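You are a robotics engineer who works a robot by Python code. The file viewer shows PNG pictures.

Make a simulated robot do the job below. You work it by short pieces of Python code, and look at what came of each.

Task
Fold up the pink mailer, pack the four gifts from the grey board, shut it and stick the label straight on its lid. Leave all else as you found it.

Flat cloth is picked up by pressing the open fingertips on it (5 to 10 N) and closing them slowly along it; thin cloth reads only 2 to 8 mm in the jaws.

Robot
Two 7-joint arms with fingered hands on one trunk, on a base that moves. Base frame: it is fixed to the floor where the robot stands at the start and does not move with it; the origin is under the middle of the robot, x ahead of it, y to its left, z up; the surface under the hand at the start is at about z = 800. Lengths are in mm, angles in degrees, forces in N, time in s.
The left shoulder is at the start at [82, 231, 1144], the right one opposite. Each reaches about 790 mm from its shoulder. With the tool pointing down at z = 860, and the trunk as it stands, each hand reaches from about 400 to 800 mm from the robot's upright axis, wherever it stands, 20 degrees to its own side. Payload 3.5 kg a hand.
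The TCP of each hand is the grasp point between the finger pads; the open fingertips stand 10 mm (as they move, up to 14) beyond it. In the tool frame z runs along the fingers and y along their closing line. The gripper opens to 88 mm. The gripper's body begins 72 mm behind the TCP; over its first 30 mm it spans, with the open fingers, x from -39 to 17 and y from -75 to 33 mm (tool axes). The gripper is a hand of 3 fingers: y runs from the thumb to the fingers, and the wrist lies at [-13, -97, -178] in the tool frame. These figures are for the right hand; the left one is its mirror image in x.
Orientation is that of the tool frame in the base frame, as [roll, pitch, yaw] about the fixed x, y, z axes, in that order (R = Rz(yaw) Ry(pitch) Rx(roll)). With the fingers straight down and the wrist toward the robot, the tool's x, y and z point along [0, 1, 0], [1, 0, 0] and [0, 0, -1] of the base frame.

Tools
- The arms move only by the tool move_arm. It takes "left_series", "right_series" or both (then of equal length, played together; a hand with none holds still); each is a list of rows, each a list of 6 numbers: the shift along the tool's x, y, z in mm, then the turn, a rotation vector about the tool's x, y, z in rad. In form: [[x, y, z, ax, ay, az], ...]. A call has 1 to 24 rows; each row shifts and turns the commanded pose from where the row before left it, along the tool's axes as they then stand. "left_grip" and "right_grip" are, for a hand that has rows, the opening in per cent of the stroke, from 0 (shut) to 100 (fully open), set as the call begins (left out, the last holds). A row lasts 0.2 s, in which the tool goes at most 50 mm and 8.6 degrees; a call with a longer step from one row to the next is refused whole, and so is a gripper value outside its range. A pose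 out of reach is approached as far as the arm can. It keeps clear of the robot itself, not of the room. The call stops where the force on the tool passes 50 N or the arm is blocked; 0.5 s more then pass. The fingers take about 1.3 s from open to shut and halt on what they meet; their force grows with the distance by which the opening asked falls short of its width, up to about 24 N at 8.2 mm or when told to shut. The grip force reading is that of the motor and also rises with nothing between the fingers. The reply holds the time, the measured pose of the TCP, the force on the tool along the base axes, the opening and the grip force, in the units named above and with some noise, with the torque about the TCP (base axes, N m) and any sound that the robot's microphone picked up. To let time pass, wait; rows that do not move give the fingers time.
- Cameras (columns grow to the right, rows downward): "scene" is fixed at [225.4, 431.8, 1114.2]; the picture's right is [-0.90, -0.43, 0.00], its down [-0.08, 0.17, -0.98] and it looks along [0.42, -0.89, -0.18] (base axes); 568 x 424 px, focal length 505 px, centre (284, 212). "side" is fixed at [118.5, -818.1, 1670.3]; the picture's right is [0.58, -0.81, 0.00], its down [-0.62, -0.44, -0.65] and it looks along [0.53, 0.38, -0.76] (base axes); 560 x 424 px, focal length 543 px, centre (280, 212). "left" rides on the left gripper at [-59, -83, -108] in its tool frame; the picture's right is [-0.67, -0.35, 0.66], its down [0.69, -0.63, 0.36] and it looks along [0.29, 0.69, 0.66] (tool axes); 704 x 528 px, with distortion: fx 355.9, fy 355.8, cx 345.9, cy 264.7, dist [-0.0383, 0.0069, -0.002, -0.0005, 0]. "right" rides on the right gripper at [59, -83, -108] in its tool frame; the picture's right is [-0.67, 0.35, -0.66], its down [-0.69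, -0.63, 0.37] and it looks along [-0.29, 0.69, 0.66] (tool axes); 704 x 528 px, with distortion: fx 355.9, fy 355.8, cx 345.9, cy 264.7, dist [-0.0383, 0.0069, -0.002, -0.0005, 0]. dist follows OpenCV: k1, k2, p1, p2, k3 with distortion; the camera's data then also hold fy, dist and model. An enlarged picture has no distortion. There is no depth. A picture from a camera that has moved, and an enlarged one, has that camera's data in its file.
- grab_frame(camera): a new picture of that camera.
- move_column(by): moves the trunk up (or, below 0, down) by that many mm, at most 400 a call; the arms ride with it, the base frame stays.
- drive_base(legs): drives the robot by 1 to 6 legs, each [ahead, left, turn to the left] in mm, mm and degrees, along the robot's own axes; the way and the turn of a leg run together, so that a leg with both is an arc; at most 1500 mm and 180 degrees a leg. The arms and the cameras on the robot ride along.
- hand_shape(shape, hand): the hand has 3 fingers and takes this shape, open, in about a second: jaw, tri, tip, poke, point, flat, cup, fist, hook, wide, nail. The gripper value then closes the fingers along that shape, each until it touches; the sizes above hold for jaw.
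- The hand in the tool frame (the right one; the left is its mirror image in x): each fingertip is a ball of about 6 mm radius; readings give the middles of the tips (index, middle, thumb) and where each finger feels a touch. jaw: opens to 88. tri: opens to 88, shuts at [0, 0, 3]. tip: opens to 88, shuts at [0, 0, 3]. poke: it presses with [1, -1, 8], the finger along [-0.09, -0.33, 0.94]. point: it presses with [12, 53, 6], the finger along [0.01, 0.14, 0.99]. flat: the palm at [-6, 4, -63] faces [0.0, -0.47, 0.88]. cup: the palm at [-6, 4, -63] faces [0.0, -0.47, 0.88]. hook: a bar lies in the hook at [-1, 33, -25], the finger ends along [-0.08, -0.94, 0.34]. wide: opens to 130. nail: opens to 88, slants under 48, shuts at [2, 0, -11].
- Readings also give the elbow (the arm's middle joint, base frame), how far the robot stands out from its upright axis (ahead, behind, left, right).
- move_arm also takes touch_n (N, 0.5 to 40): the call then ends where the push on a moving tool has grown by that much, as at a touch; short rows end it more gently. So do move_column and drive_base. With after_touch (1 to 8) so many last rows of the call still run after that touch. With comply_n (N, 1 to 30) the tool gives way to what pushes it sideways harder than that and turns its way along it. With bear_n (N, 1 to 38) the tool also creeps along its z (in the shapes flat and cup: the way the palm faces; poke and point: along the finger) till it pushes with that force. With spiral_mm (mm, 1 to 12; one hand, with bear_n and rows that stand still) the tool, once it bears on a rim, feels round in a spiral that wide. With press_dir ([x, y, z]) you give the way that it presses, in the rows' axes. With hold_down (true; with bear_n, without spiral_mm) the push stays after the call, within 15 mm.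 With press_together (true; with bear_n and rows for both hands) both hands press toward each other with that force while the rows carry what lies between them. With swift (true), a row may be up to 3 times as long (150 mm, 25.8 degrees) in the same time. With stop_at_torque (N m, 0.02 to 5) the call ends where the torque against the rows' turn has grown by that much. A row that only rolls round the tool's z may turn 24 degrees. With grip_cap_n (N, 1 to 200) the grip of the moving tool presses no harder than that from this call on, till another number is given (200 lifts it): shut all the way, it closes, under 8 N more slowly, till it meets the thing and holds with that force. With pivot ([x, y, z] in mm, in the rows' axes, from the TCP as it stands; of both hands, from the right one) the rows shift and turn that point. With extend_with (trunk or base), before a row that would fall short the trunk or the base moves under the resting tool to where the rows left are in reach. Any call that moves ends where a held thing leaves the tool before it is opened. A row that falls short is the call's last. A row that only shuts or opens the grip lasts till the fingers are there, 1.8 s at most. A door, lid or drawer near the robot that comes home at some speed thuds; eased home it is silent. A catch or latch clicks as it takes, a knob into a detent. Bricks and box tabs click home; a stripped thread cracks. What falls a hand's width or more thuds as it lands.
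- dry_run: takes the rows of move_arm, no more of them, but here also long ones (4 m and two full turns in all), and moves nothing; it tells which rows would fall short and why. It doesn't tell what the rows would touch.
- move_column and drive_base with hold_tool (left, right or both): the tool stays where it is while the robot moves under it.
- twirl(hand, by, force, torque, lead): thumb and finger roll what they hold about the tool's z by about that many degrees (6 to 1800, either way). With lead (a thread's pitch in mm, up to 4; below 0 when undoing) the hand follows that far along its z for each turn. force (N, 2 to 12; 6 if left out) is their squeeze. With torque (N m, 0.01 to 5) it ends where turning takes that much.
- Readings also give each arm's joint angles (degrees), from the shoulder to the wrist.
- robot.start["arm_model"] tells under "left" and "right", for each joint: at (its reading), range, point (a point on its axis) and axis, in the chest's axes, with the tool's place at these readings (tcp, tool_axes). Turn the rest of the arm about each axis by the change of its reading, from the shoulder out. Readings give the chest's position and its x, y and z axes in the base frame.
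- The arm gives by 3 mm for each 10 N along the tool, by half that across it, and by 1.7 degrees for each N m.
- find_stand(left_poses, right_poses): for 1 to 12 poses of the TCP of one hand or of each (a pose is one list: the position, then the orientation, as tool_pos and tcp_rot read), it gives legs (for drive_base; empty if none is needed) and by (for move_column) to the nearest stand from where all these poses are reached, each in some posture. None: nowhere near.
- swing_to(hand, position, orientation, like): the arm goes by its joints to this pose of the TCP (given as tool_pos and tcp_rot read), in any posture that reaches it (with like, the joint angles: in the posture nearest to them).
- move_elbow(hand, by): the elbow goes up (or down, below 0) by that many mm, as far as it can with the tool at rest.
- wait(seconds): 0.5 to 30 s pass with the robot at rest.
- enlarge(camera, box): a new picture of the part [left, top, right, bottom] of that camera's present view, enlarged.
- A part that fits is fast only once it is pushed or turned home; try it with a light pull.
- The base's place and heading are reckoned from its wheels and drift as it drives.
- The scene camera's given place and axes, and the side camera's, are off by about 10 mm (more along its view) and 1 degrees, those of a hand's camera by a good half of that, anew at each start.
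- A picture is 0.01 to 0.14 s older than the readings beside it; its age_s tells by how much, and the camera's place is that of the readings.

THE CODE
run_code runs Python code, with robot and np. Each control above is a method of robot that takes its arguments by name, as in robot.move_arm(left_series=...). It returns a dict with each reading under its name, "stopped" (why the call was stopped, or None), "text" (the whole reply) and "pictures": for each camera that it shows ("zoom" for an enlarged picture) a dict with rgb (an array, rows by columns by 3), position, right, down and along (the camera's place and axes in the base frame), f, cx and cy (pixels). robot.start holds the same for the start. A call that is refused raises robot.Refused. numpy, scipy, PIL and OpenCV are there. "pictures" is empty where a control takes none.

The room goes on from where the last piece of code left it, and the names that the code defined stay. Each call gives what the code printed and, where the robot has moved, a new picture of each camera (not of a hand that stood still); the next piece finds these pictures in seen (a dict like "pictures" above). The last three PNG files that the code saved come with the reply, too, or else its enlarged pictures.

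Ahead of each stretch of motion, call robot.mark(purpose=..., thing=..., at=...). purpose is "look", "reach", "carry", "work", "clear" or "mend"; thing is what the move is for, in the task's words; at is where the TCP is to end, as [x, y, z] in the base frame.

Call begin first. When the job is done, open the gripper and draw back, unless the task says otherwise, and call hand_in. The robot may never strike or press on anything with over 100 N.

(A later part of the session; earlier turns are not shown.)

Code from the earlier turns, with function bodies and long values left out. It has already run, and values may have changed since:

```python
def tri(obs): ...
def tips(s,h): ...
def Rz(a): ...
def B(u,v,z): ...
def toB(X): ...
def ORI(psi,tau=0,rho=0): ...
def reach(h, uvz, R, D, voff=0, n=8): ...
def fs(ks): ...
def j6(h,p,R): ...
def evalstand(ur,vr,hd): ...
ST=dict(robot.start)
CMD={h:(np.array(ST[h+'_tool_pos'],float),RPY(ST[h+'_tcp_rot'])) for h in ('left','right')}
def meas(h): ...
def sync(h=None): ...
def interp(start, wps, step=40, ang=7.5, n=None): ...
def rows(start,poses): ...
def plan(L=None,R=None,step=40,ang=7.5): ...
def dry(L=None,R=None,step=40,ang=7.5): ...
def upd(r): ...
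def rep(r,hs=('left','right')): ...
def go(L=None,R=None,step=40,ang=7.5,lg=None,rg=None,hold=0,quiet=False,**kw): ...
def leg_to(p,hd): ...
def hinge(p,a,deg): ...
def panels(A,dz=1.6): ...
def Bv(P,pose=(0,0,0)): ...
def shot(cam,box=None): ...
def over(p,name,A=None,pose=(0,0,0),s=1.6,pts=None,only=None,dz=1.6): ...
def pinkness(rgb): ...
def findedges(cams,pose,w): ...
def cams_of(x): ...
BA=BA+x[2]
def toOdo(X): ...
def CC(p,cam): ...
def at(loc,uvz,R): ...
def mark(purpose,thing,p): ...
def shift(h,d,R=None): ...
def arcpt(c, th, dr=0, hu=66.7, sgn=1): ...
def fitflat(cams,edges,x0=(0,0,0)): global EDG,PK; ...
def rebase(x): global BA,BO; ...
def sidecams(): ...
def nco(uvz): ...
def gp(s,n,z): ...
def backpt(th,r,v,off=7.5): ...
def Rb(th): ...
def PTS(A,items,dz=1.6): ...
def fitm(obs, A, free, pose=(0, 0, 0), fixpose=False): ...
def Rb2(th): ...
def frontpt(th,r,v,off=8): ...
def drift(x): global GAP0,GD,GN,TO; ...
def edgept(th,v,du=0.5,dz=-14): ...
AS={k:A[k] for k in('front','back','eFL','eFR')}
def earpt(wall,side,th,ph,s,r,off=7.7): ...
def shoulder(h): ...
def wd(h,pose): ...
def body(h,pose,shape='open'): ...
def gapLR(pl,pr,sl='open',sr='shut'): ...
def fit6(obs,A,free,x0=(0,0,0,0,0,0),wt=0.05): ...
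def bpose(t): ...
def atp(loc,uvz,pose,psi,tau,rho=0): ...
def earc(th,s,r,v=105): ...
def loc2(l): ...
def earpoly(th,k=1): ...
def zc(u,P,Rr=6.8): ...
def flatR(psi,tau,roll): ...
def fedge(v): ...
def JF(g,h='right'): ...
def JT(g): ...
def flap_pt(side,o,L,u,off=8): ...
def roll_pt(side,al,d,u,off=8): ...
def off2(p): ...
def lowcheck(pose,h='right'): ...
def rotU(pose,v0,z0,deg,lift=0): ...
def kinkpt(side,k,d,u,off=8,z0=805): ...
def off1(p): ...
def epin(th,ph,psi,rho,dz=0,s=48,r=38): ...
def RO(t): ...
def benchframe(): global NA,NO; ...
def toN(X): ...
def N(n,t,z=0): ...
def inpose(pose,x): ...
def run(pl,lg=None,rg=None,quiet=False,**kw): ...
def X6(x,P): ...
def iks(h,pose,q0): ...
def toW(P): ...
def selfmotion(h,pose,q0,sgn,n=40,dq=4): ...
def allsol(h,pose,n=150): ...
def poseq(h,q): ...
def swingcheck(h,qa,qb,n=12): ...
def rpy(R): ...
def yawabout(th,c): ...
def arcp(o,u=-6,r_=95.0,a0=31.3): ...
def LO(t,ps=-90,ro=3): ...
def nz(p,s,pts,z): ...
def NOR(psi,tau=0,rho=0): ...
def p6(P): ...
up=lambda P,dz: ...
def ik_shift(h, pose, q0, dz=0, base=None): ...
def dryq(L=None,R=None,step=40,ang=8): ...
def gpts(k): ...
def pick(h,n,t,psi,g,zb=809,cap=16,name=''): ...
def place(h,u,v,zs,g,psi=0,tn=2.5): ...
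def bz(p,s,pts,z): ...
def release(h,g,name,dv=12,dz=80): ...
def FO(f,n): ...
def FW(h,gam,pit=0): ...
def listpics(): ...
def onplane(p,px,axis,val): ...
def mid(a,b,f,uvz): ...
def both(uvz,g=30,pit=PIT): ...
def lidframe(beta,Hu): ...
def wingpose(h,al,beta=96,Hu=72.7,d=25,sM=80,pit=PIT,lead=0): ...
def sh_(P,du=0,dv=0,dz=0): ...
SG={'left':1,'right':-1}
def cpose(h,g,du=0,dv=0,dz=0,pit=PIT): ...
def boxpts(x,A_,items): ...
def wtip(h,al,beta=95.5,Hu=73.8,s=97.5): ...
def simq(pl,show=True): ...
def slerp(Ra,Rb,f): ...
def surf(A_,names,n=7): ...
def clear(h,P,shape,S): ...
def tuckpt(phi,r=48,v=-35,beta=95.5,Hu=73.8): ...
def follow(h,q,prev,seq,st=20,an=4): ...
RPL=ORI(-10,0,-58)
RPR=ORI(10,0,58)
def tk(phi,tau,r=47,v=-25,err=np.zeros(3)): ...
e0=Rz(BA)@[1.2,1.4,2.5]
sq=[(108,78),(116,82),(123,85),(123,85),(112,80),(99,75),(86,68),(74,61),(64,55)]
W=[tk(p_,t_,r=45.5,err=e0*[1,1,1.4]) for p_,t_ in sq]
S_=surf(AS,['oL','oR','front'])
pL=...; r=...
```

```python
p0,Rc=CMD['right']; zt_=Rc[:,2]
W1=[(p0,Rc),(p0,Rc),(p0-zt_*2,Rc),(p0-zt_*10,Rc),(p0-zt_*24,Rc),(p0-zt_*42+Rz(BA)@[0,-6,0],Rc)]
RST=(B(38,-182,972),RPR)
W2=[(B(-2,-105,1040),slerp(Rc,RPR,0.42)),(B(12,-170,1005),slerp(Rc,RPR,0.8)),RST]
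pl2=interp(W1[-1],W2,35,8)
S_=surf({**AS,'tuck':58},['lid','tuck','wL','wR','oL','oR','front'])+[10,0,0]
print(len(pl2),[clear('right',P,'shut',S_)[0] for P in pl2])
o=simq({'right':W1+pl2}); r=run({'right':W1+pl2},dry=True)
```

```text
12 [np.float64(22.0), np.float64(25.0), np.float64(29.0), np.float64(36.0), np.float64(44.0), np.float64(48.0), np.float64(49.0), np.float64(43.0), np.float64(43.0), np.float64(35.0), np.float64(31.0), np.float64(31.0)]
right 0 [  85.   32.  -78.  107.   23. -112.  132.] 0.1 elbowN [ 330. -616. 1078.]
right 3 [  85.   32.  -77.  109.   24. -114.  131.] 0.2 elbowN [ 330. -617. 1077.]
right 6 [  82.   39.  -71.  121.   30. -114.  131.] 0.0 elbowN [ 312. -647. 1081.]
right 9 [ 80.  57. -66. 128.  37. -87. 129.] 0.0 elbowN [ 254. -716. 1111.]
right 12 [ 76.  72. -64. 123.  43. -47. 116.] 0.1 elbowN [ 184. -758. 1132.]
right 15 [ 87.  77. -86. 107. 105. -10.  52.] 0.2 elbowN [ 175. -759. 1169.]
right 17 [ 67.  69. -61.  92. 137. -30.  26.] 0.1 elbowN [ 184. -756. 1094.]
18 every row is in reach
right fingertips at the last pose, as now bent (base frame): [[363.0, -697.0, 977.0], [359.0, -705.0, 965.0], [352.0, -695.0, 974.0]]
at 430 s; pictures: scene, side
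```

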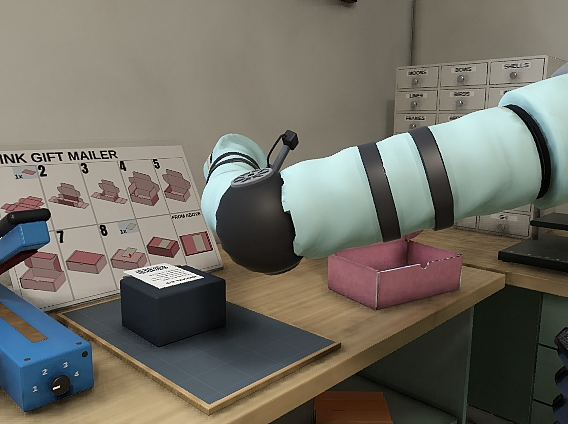

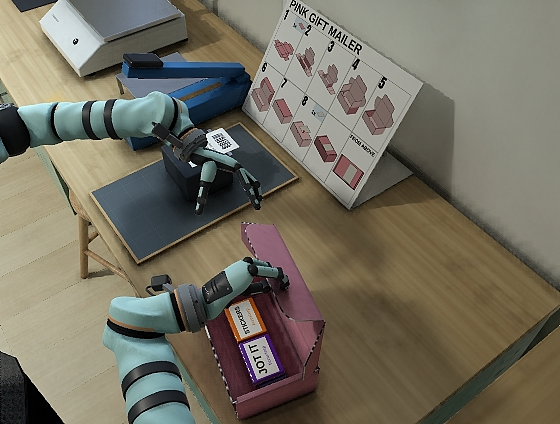

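```python
mark('clear','tuck flap of the pink mailer',W1[-1][0])
r=run({'right':W1},rg=28,quiet=True); print(r['stopped'])
if not r['stopped']:
    mark('reach','lid wings of the pink mailer',RST[0])
    LST=(B(38,180,972),RPL)
    r=run({'right':pl2+[pl2[-1]],'left':interp(CMD['left'],[LST],n=13)},rg=0,lg=0)
    A={**AS,'tuck':58}
    pS=shot('side',[170,180,400,424]); over(pS,'s3.png',None,s=2.2)
    pL=shot('left'); over(pL,'s1.png',None,s=2); pR=shot('right'); over(pR,'s2.png',None,s=2)
    for h in ('left','right'):
        p_,R_=meas(h); print(h,((tips(ST,h)-p_)@R_).round(1).tolist())
```

```text
None
t 436.8 stopped: None
right B [  39.2 -181.9  973.9] cmdErr [1.2 0.1 1.9] 0.3 F [ 0.2 -0.7  0.5] w 0.0 ff 24.1 q [68, 69, -62, 94, 135, -30, 29]
   tips [[37.3, -177.5, 976.9], [41.5, -182.8, 966.7], [39.9, -180.8, 972.7]] elbow [-278. -501. 1098.]
left B [ 37.  178.7 971.2] cmdErr [-1.  -1.3 -0.8] 0.3 F [ 0.3 -0.1  0.2] w 24.2 ff 0.1 q [46, 65, -28, 88, 132, -55, 32]
   tips [[82.3, 164.3, 973.9], [39.2, 179.7, 961.7], [25.7, 178.4, 970.0]] elbow [-299.  447. 1032.]
  >> left joints allow a turn about the tool's z of: [80.0, -110.0]
  >> right joints allow a turn about the tool's z of: [110.0, -90.0]
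  >> stops so far: 1, the hardest at 56 N
left [[-5.0, 47.3, 2.7], [8.8, 1.9, 3.9], [-0.4, -11.0, 2.9]]
right [[5.0, -1.2, 2.3], [-6.8, 2.2, 2.8], [-0.5, 0.9, 1.4]]
at 439 s; pictures: scene, right, left, side, s3.png, s1.png, s2.png
```

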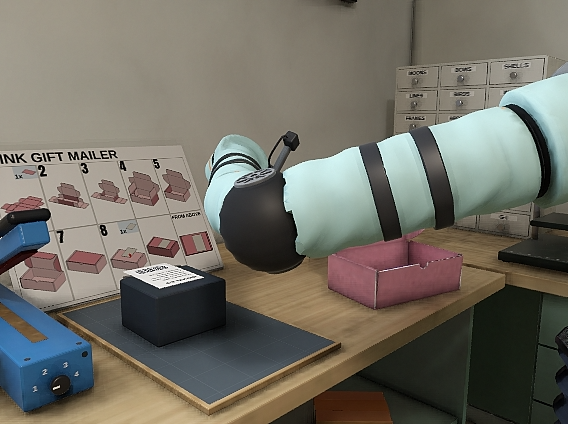

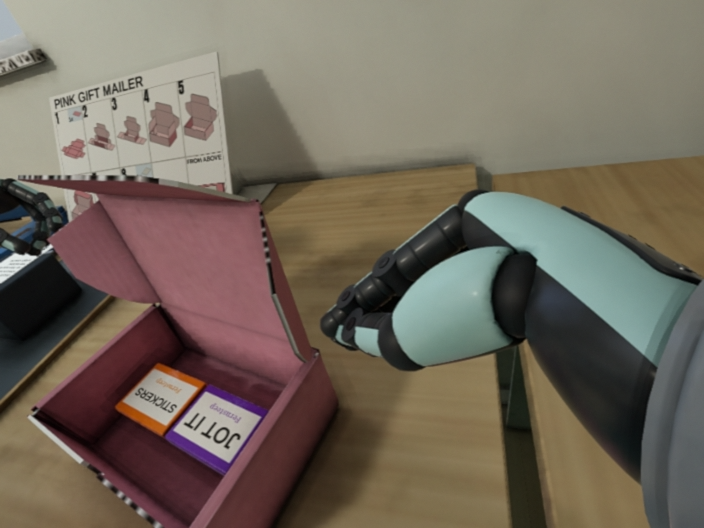

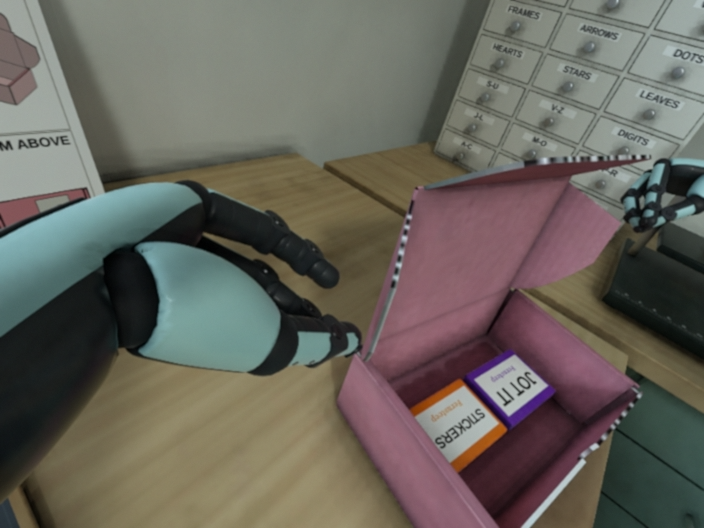

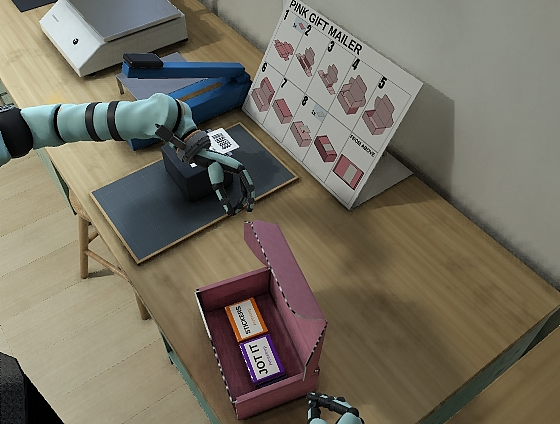

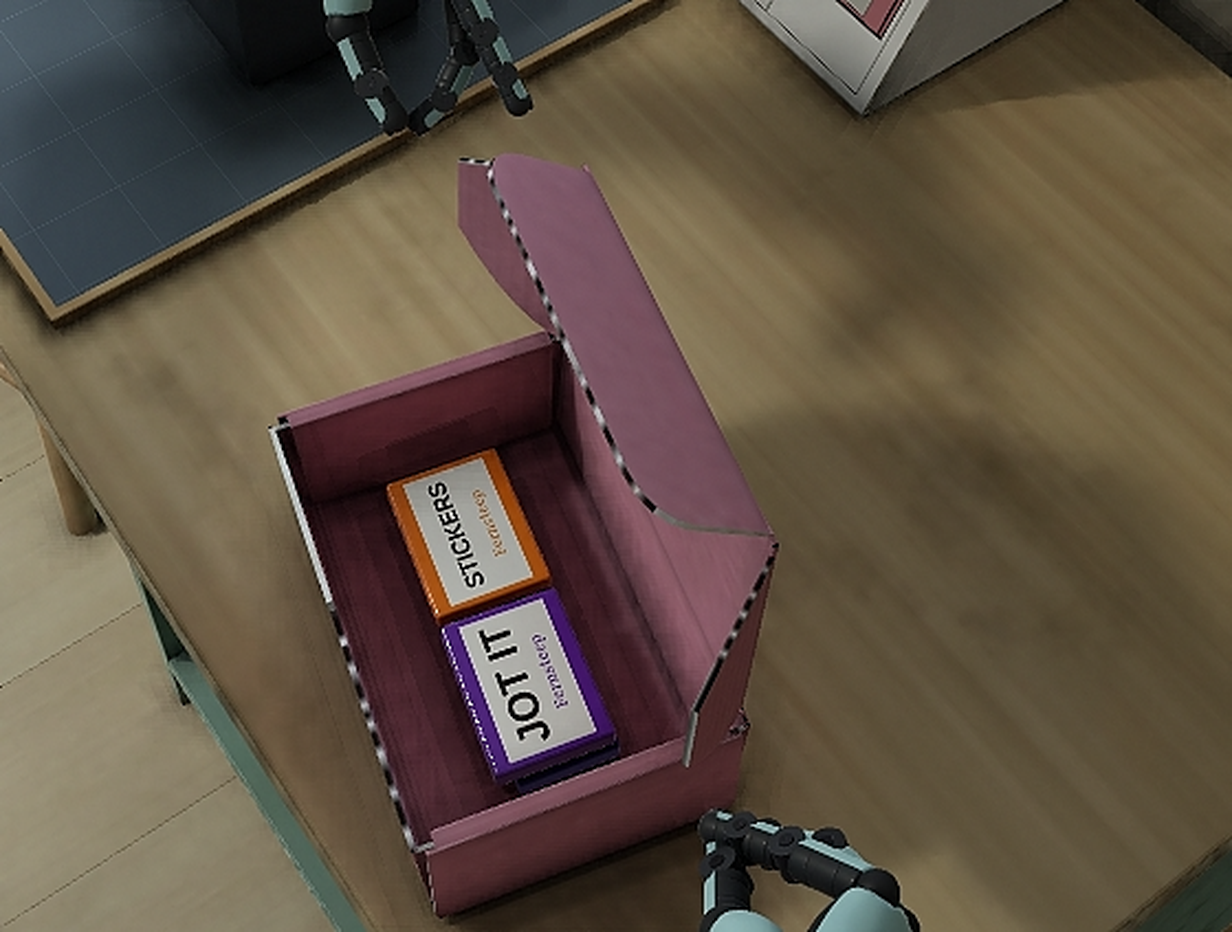

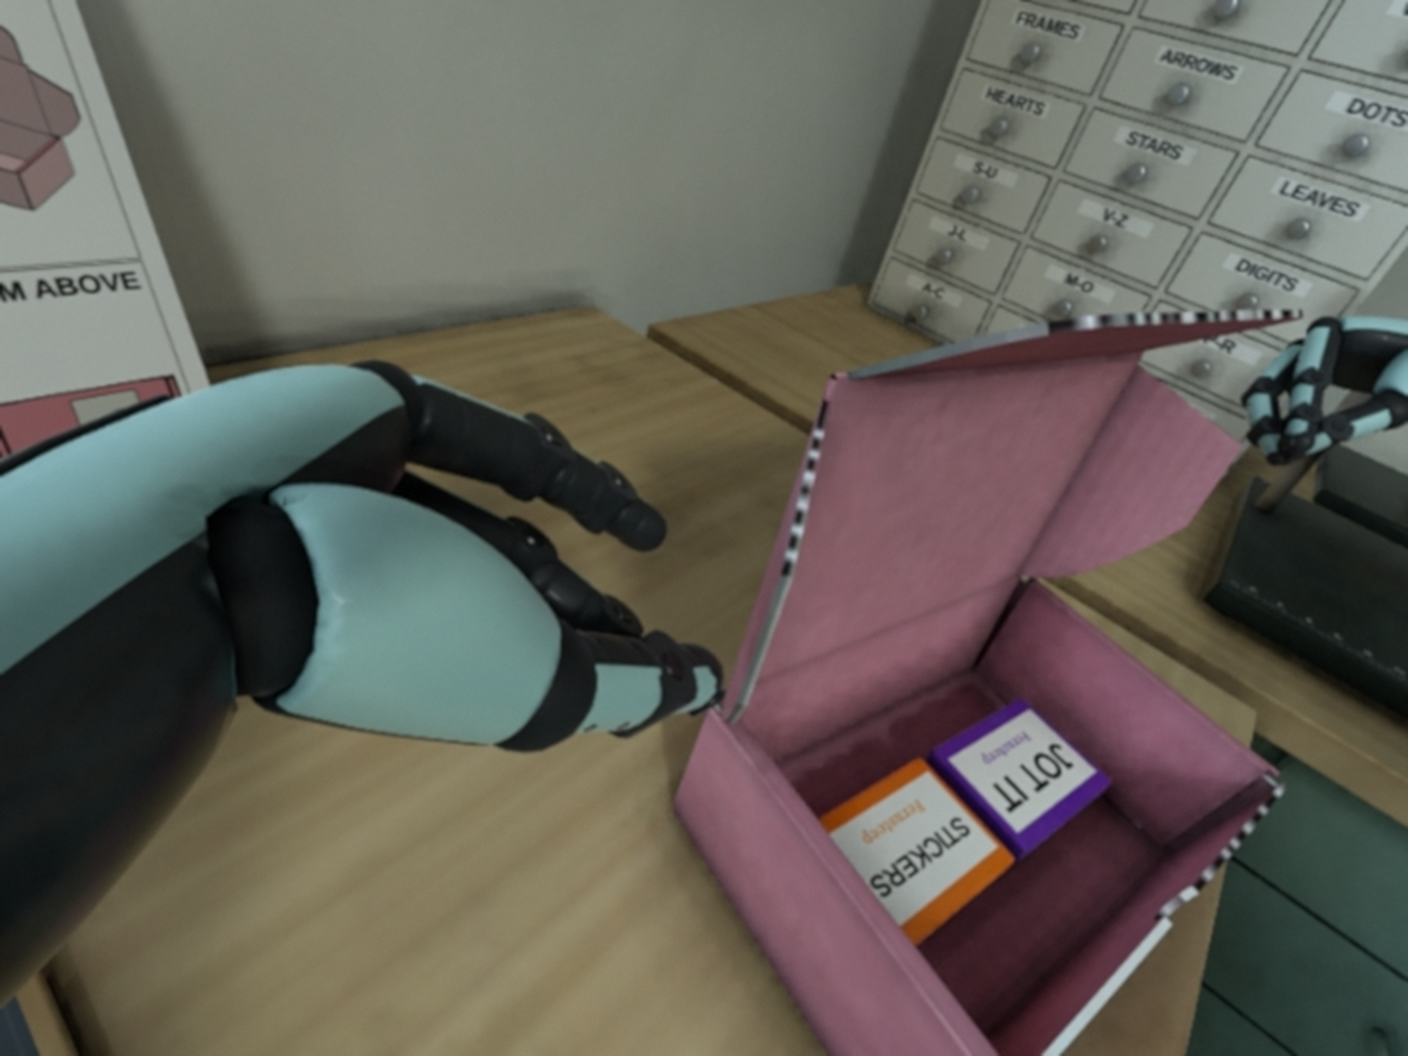

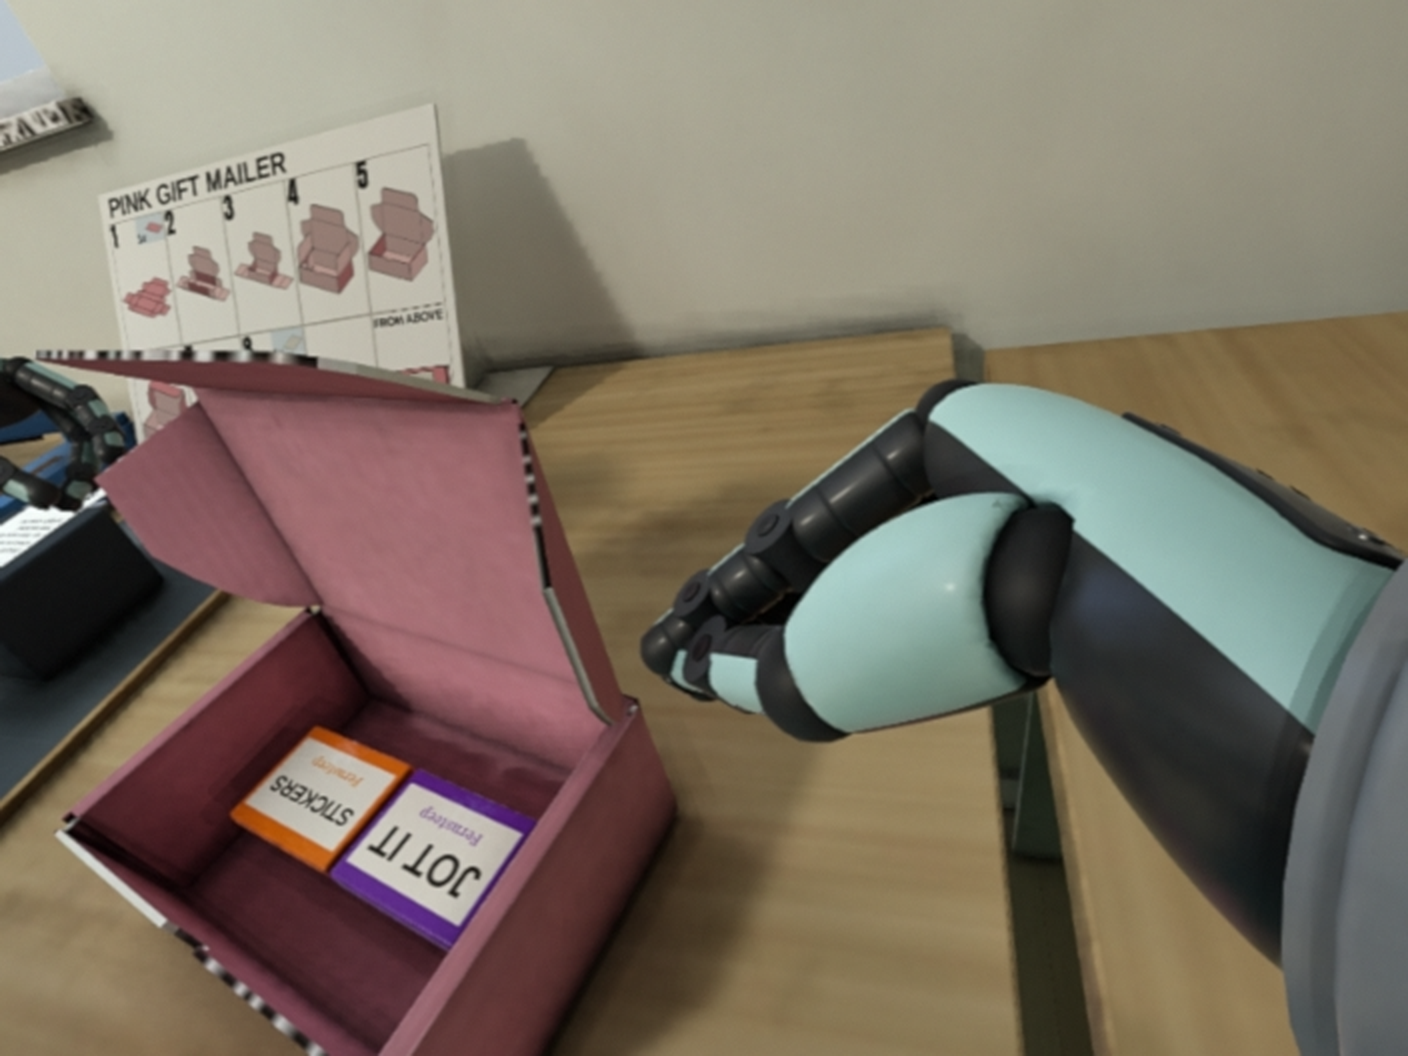

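```python
r=robot.grab_frame(camera='left'); print(r['text'][:2500])
```

```text
taken
at 439 s; pictures: none, as the robot has not moved
```

```python
r=robot.wait(seconds=0.5); upd(r); rep(r); print(r['text'])
for h in ('left','right'):
    p_,R_=meas(h); print(h,((tips(ST,h)-p_)@R_).round(1).tolist())
```

```text
t 439.3 stopped: None
left B [ 37.1 178.7 971.2] cmdErr [-0.9 -1.3 -0.8] 0.3 F [ 0.4 -0.1  0.4] w 1.7 ff 0.0 q [46, 65, -28, 88, 132, -55, 32]
   tips [[57.4, 167.9, 973.5], [39.6, 180.2, 960.3], [33.9, 176.9, 970.1]] elbow [-299.  447. 1032.]
right B [  39.1 -181.9  973.9] cmdErr [1.1 0.1 1.9] 0.3 F [ 0.2 -0.2 -0.4] w 0.0 ff 24.2 q [68, 69, -62, 94, 135, -30, 29]
   tips [[37.2, -177.5, 976.9], [41.4, -182.8, 966.7], [39.8, -180.9, 972.7]] elbow [-278. -501. 1098.]
  >> stops so far: 1, the hardest at 56 N
t: 439.3
left_tool_pos: [565.2, -406.5, 971.2]
left_tcp_rot: [-179.7, 58.1, 42.9]
left_contact_force: [0.3, -0.3, 0.4]
left_mean force: [0.13, -0.39, 0.07]
left_moment: [0.02, -0.02, -0.03]
left_gripper_width: 1.7
left_finger_force: 0.0
left_shape: jaw
left_fingertips: [[-5.4, 22.1, 4.2], [10.3, 2.2, 4.0], [-0.3, -2.8, 2.6]]
left_joint angles: [45.9, 64.6, -27.9, 88.2, 131.8, -55.1, 32.5]
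left_elbow: [447.9, 7.8, 1031.8]
right_tool_pos: [357.0, -700.9, 973.9]
right_tcp_rot: [-179.9, -57.7, 62.8]
right_contact_force: [0.0, -0.3, -0.4]
right_mean force: [0.2, -0.23, -0.26]
right_moment: [-0.03, 0.01, -0.01]
right_gripper_width: 0.0
right_finger_force: 24.2
right_shape: jaw
right_fingertips: [[5.0, -1.2, 2.3], [-6.8, 2.2, 2.8], [-0.5, 0.9, 1.4]]
right_joint angles: [68.3, 69.3, -61.8, 93.7, 135.2, -29.9, 28.6]
right_elbow: [-86.9, -775.9, 1098.1]
trunk travel left (down, up): [-200.0, 254.0]
robot x, y, heading: [-26.3, -236.8, -36.7]
stands out: [633.0, 260.0, 553.0, 532.0]
chest position: [-6.2, -252.4, 1124.0]
chest axes: [[0.7887, -0.5902, -0.1721], [0.5992, 0.8006, -0.0002], [0.1379, -0.103, 0.9851]]
stops so far: 1, the hardest at 56 N
left [[-5.4, 22.1, 4.2], [10.3, 2.2, 4.0], [-0.3, -2.8, 2.6]]
right [[5.0, -1.2, 2.3], [-6.8, 2.2, 2.8], [-0.5, 0.9, 1.4]]
at 439 s; pictures: scene, left, side
```

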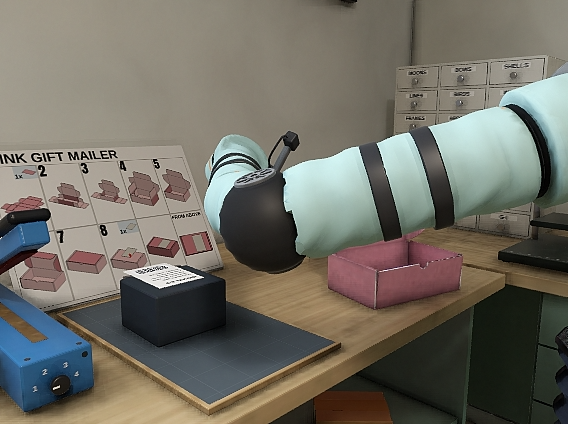

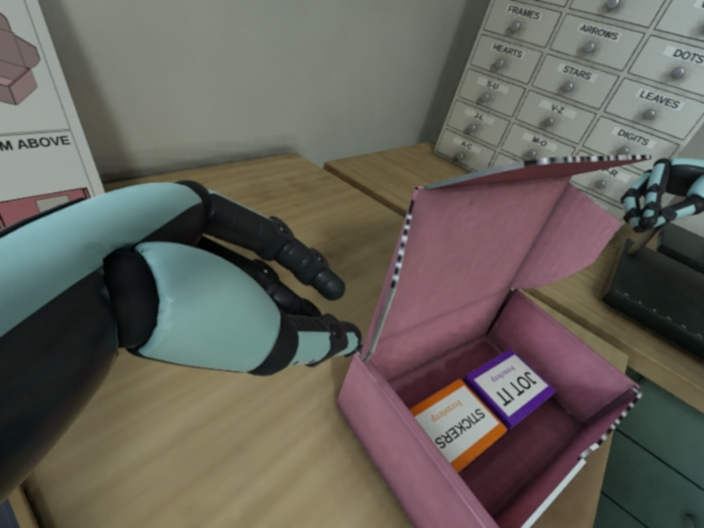

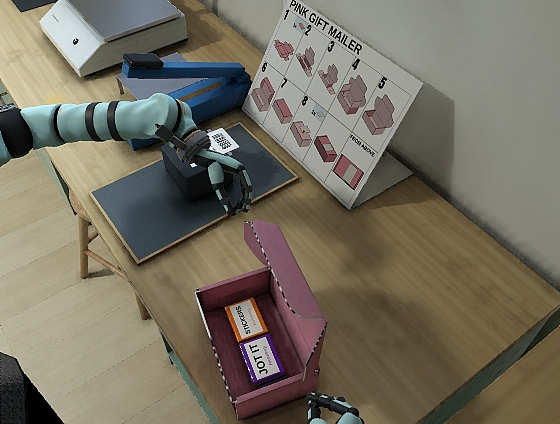

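```python
obs=[(pL,2,[(('lid',265,98,0),(836,378)),(('wL',236.7,157,0),(787,575)),(('wR',236.7,-157),(1241,442)),(('wR',192.6,-157),(1190,523)),(('lid',137,-98),(1021,577)),(('oL',68,177.3,-1),(709,712)),(('oL',68,108,-1),(675,808)),(('oR',-68,-177.3,-1),(1272,769))]),
     (pR,2,[(('lid',265,-98,0),(516,403)),(('wR',236.7,-157,0),(547,589)),(('wL',236.7,157),(96,480)),(('wL',192.6,157),(150,556)),(('lid',137,98),(317,603)),(('oR',68,-177.3,-1),(640,708)),(('oR',68,-108,-1),(678,815)),(('oL',-68,177.3,-1),(60,815))]),
     (pS,2.2,[(('oL',-68,177.3,-1),(276,420)),(('oL',68,177.3,-1),(548,331)),(('oR',-68,-177.3,-1),(428,850)),(('oR',-68,-108,-1),(438,916)),(('wL',236.7,157,0),(460,160)),(('wR',236.7,-157,0),(694,712)),(('wR',192.6,-157,0),(687,765)),(('lid',265,-98,0),(775,545)),(('tuck',328,-70,0),(655,511))])]
x,A2=fit6(obs,{**AS,'tuck':56},['back','lid','wL','wR','tuck'],x0=(10,0,0,0,0,0),wt=1.0)
over(pL,'s1.png',A2,pose=x[:3],s=2,only=['lid','w','o','tuck','front']); over(pR,'s2.png',A2,pose=x[:3],s=2,only=['lid','w','o','tuck','front'])
```

```text
pose [14.36, 1.0, 1.17, 0.08, 0.41, 0.1] {'back': 87.5, 'lid': -1.2, 'wL': 43.2, 'wR': 49.9, 'tuck': 77.7} res [0.9, 0.2, 1.9, 0.4, 0.2, 1.7, 1.5, 5.9, 1.3, 1.2, 0.8, 1.0, 4.0, 1.5, 3.1, 2.2, 3.5, 3.6, 1.0, 0.5, 2.0, 1.9, 0.8, 1.1, 21.5]
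at 439 s; pictures: s1.png, s2.png
```

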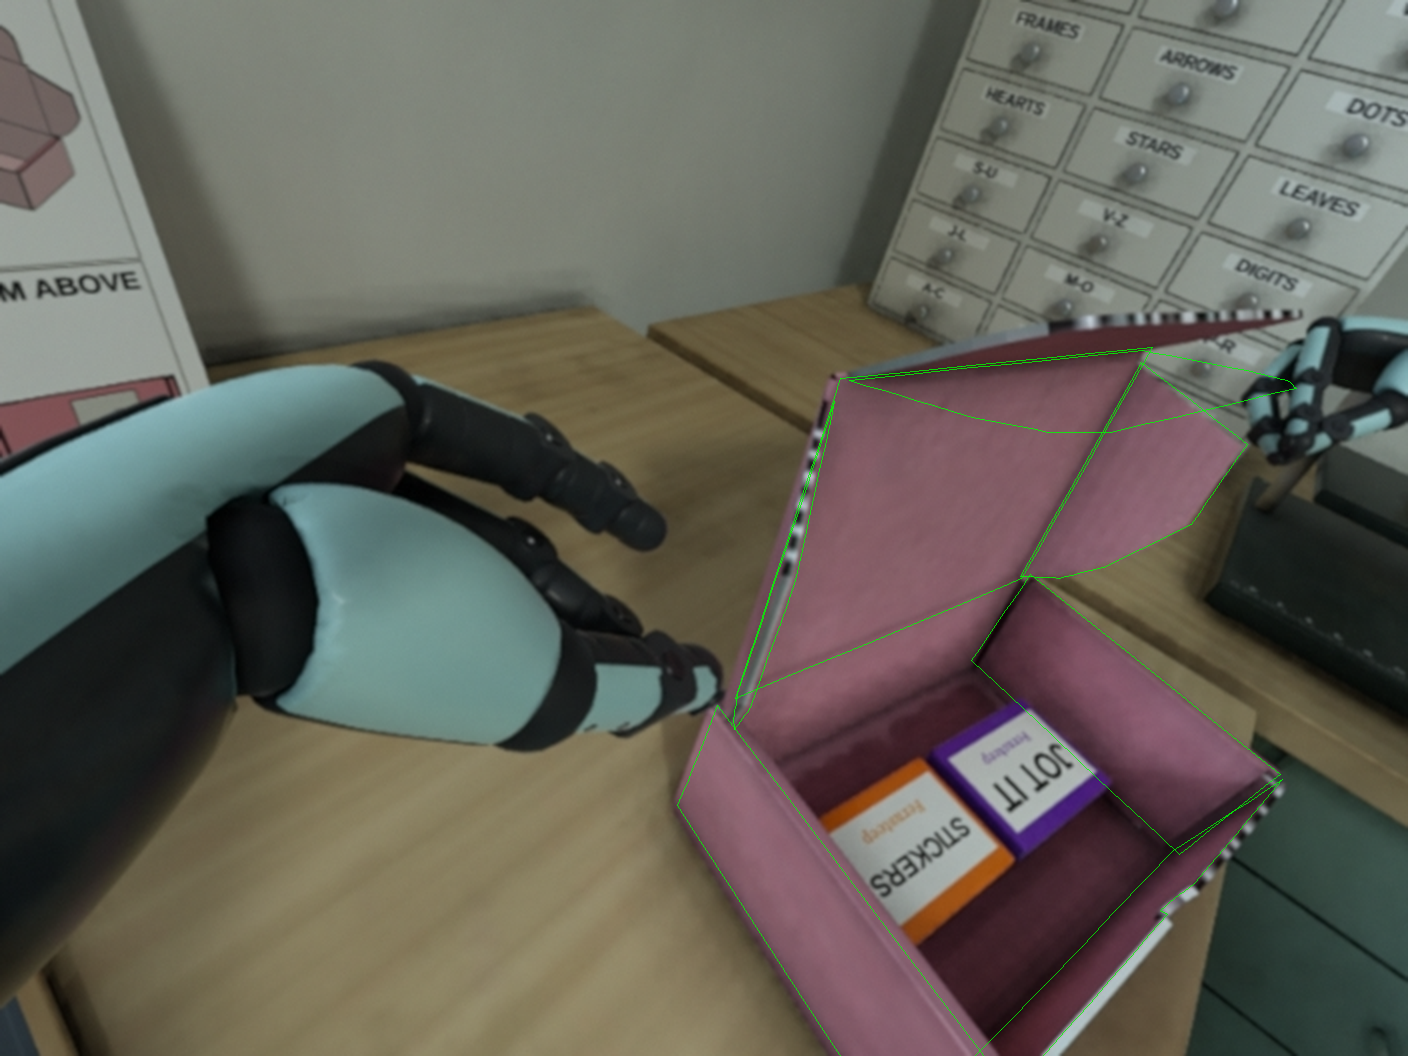

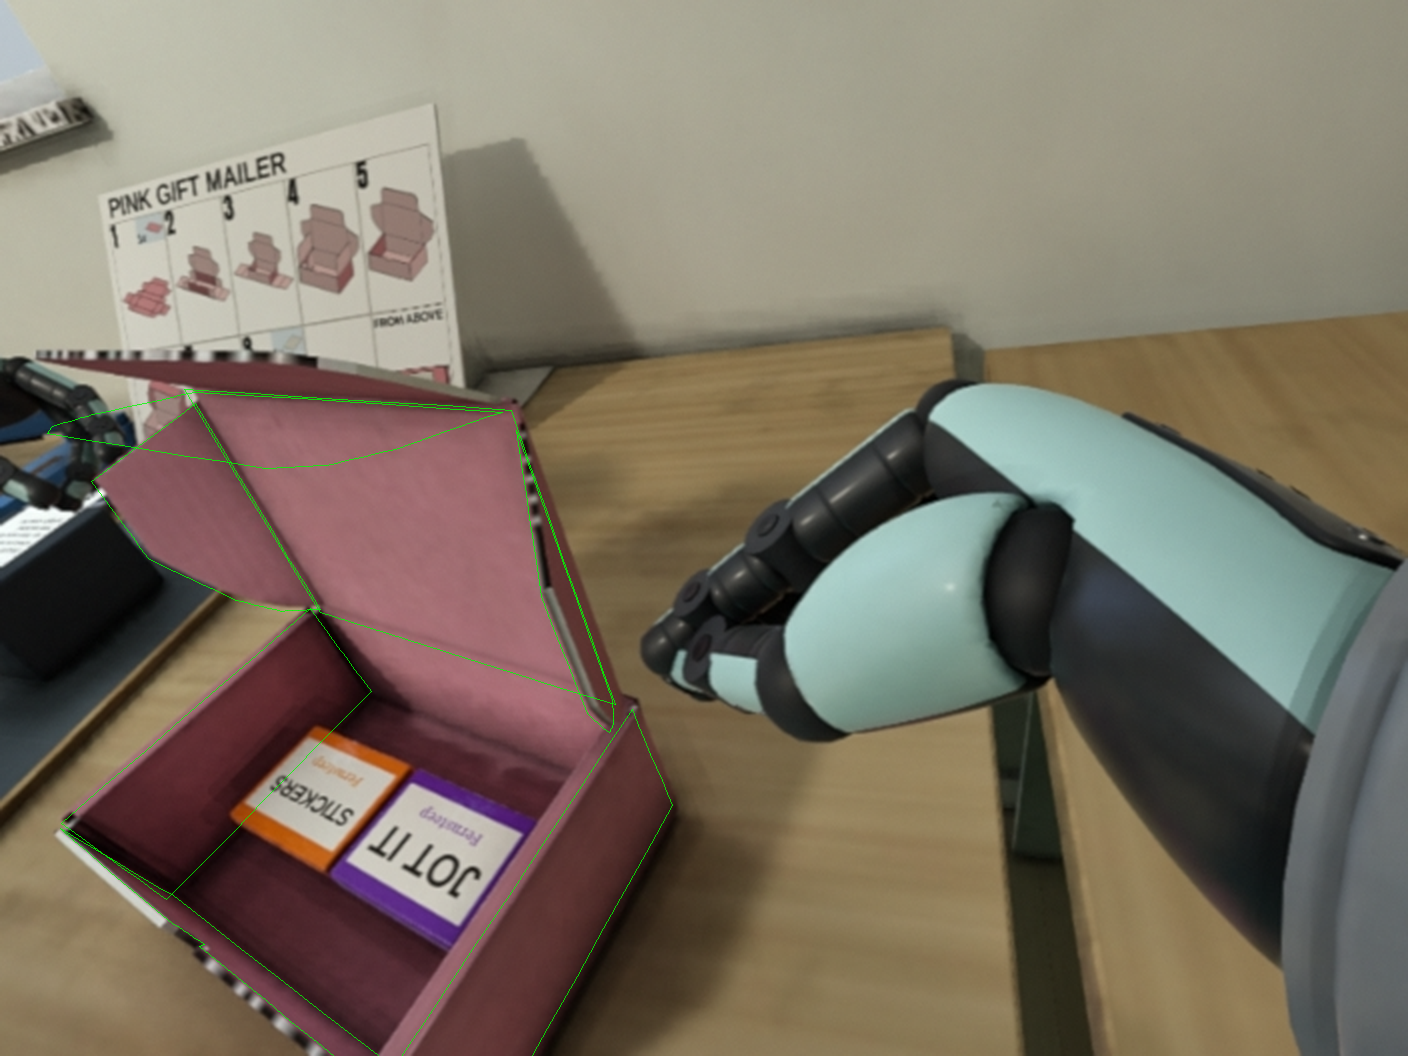

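```python
rebase(x[:3]); AS.update({k:A2[k] for k in('back','lid','wL','wR')})
for a,b,c in [((1050,328),(38,354),(490,163)),((1302,314),(318,360),(655,511)),((836,378),(190,392),(586,168)),((1148,352),(516,403),(775,545))]:
    X,e=tri([(pL,a[0]/2,a[1]/2),(pR,b[0]/2,b[1]/2),(pS,c[0]/2.2,c[1]/2.2)]); print(toB(X).round(1),np.round(e,1))
print(PTS(AS,[('lid',265,0,0),('lid',135.5,0,0)]).round(1))
```

```text
[  34.8   85.1 1034.8] [1.8 2.5 1.9]
[  34.1  -88.4 1035.8] [1.  1.2 0.4]
[ 78.6  96.2 998. ] [0.7 1.5 1.3]
[ 78.1 -98.3 999. ] [1.9 1.9 0.1]
[[ 77.9   0.  999.7]
 [ 69.7   0.  870.4]]
at 439 s; pictures: none, as the robot has not moved
```

```python
AS['tuck']=54
IT={'left':np.array([-4.6,-1.2,2.3]),'right':np.array([5.0,-1.2,2.3])}; RP2={'left':ORI(-10,0,-58),'right':ORI(10,0,58)}
ERR={h:meas(h)[0]-CMD[h][0] for h in IT}
def push2(h,al,beta,Hu=69.7,s=93,w=None,du=0):
    H,es,en=lidframe(beta,Hu); a=np.radians(al); ev=np.array([0,SG[h],0.])
    if w is None: w=31+6*np.radians(104-max(al,48))
    X=H+es*s+ev*98+w*(ev*np.cos(a)+en*np.sin(a))+7.6*(ev*np.sin(a)-en*np.cos(a))+[du,0,0]
    P=at(IT[h],X,RP2[h]); return (P[0]-ERR[h]*0.7,P[1])
pl={}
for h in IT:
    pre=sh_(push2(h,42,93.7),3,SG[h]*10)
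    pl[h]=interp(CMD[h],[pre],n=3)+[push2(h,a,b) for a,b in [(44,93.7),(54,93.7),(64,93.7),(74,93.7),(84,93.7),(94,93.7),(103,93),(104,89),(104,85),(104,81)]]
    print(h,[toB(P[0]).round(0).tolist() for P in pl[h][2::2]])
o=simq(pl,False); print(o['left'][-1],o['right'][-1]); r=run({h:list(v) for h,v in pl.items()},dry=True)
if 'every row' in r['text']:
    mark('work','lid wings of the pink mailer',pl['left'][-1][0])
    r=run({h:v+[v[-1]]*2 for h,v in pl.items()},lg=0,rg=0,grip_cap_n=200)
    A={**AS,'wL':104,'wR':104,'lid':11.5}
    pS=shot('side',[170,180,400,424]); over(pS,'s3.png',A,s=2.2,only=['lid','w','o','tuck'])
    pL=shot('left'); over(pL,'s1.png',A,s=1.6,only=['lid','w','o','tuck']); pR=shot('right'); over(pR,'s2.png',A,s=1.6,only=['lid','w','o','tuck'])
```

```text
left [[62.0, 146.0, 962.0], [53.0, 130.0, 963.0], [48.0, 120.0, 963.0], [46.0, 108.0, 963.0], [39.0, 103.0, 961.0], [26.0, 103.0, 955.0]]
right [[61.0, -145.0, 960.0], [52.0, -130.0, 960.0], [46.0, -119.0, 961.0], [44.0, -108.0, 961.0], [37.0, -102.0, 958.0], [25.0, -102.0, 953.0]]
(array([ 51. ,  60. , -37.8,  94.4, 112.9, -41.4,  45.1]), np.float64(0.25640815943203926), array([ 431.8,  136.2, 1022.7])) (array([ 74.3,  58.9, -70.1,  90.8, 127.1, -22.8,  32.9]), np.float64(0.05537305231319753), array([ 233.7, -727.4, 1088.8]))
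13 every row is in reach
left fingertips at the last pose, as now bent (base frame): [[533.0, -488.0, 956.0], [524.0, -468.0, 943.0], [518.0, -468.0, 952.0]]
right fingertips at the last pose, as now bent (base frame): [[408.0, -632.0, 958.0], [409.0, -638.0, 947.0], [408.0, -636.0, 954.0]]
t 442.4 stopped: None
left B [ 24.7 100.7 955.9] cmdErr [-1.6 -2.2  0.9] 0.2 F [0.5 2.9 1.6] w 0.1 ff 24.4 q [50, 61, -37, 96, 112, -41, 47]
   tips [[21.6, 98.9, 960.7], [20.4, 106.8, 948.8], [35.2, 102.7, 955.4]] elbow [-285.  433. 1026.]
right B [  25.6 -100.8  955. ] cmdErr [0.8 1.5 2.2] 0.1 F [-0.5 -1.6  0. ] w 0.0 ff 23.5 q [76, 60, -72, 92, 126, -21, 34]
   tips [[23.6, -96.5, 958.0], [28.0, -101.6, 947.7], [26.3, -99.7, 953.8]] elbow [-258. -455. 1094.]
  >> left joints allow a turn about the tool's z of: [100.0, -120.0]
  >> right joints allow a turn about the tool's z of: [120.0, -90.0]
  >> stops so far: 1, the hardest at 56 N
at 442 s; pictures: scene, right, left, side, s3.png, s1.png, s2.png
```

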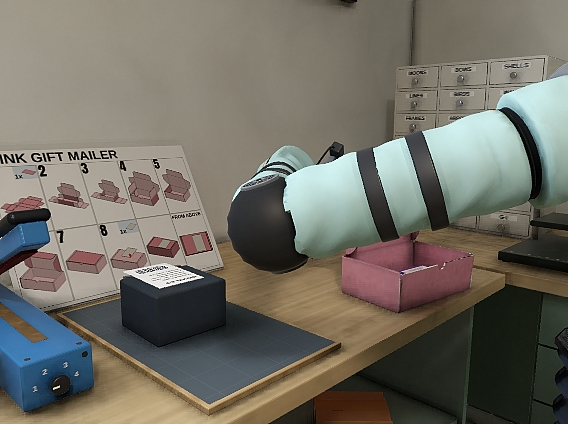

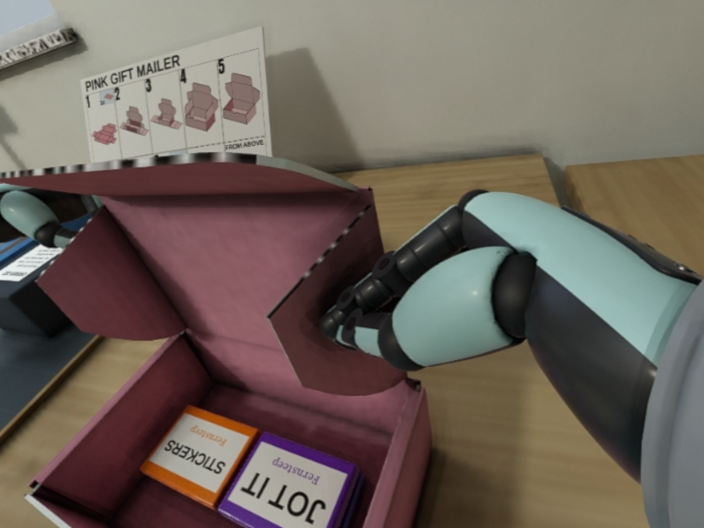

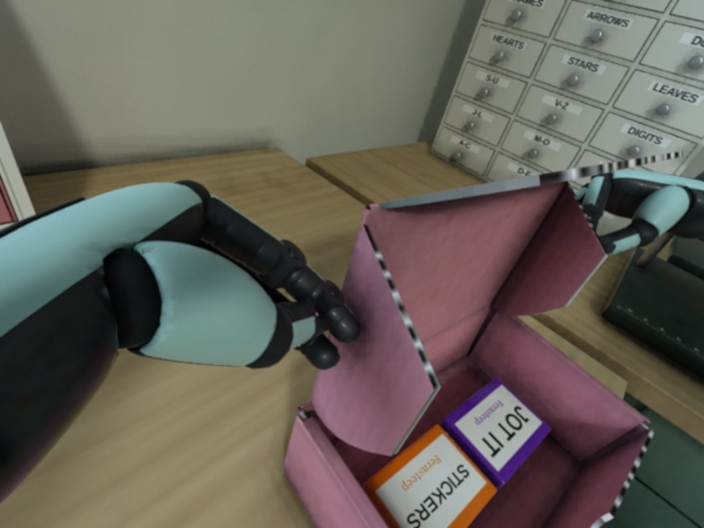

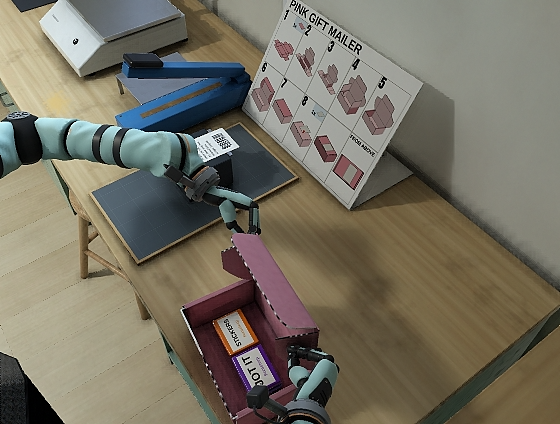

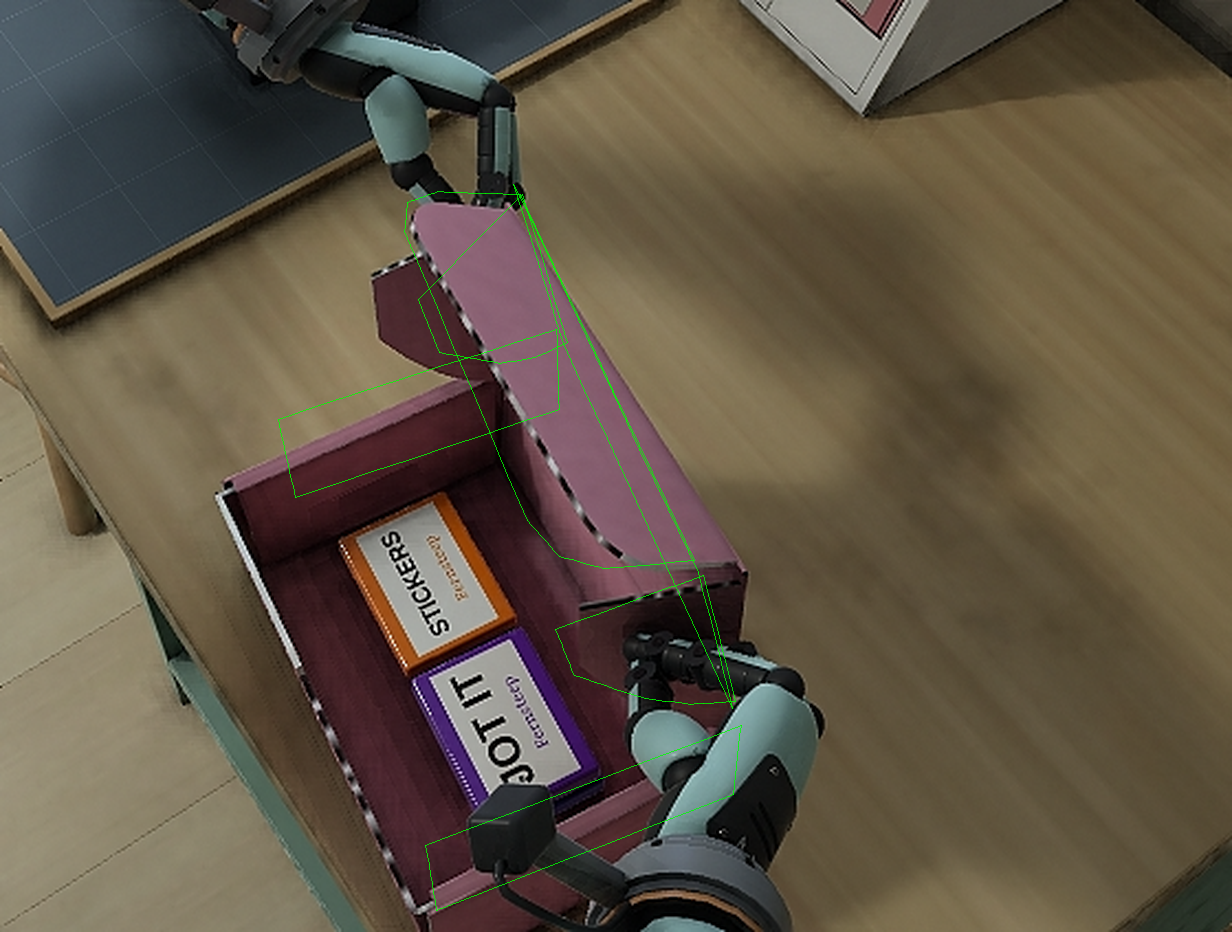

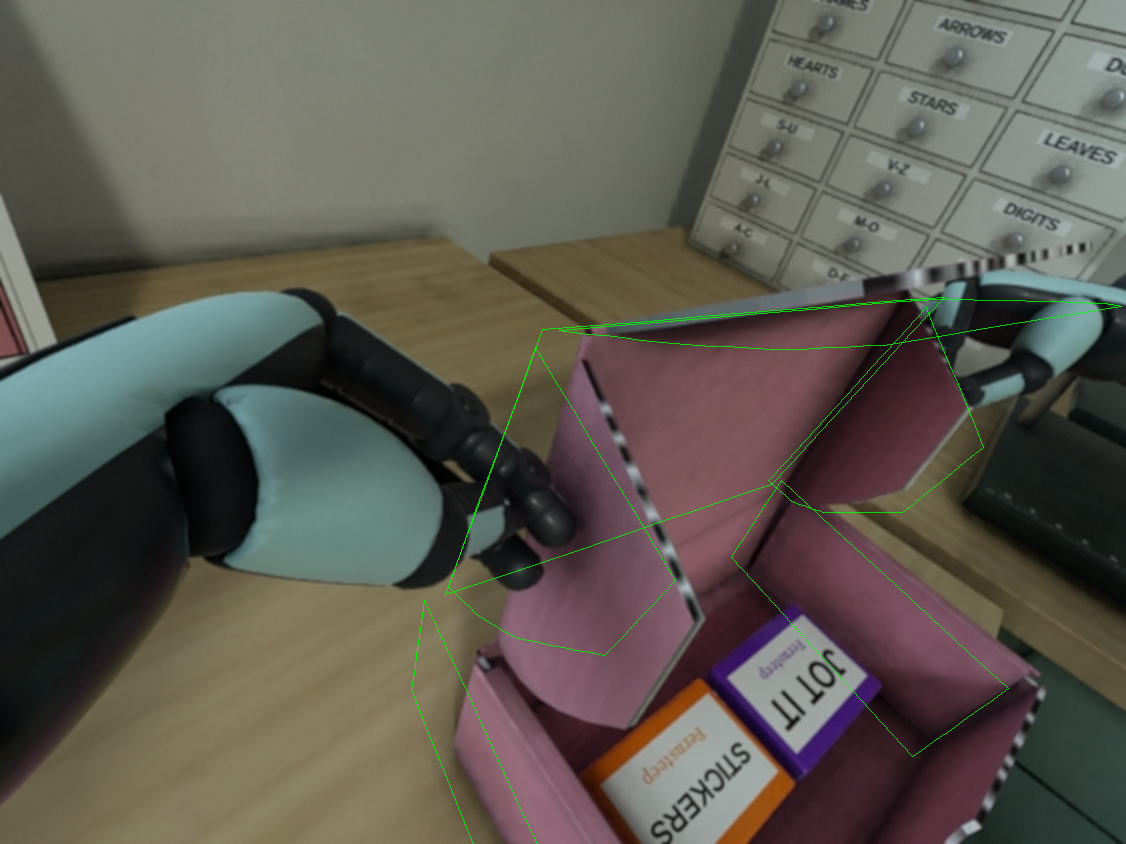

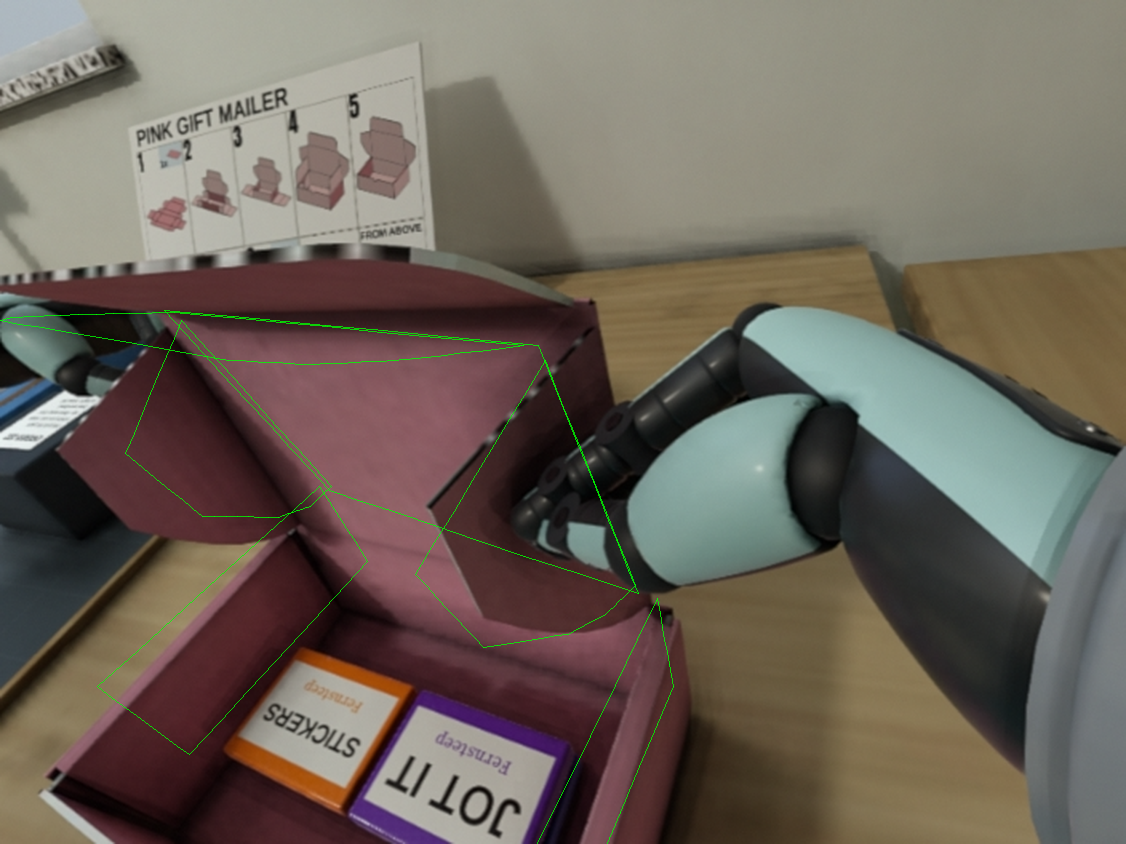

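```python
over(pS,'s3.png',None,s=2.2); over(pL,'s1.png',None,s=2); over(pR,'s2.png',None,s=2)
pC=shot('scene',[320,190,500,325]); 
for h in ('left','right'):
    p_,R_=meas(h); print(h,((tips(ST,h)-p_)@R_).round(1).tolist())
```

```text
left [[-5.3, -2.7, -0.5], [8.8, -5.2, -0.7], [2.4, 10.0, -2.9]]
right [[5.0, -1.2, 2.3], [-6.8, 2.2, 2.8], [-0.5, 0.9, 1.4]]
at 442 s; pictures: s3.png, s1.png, s2.png
```

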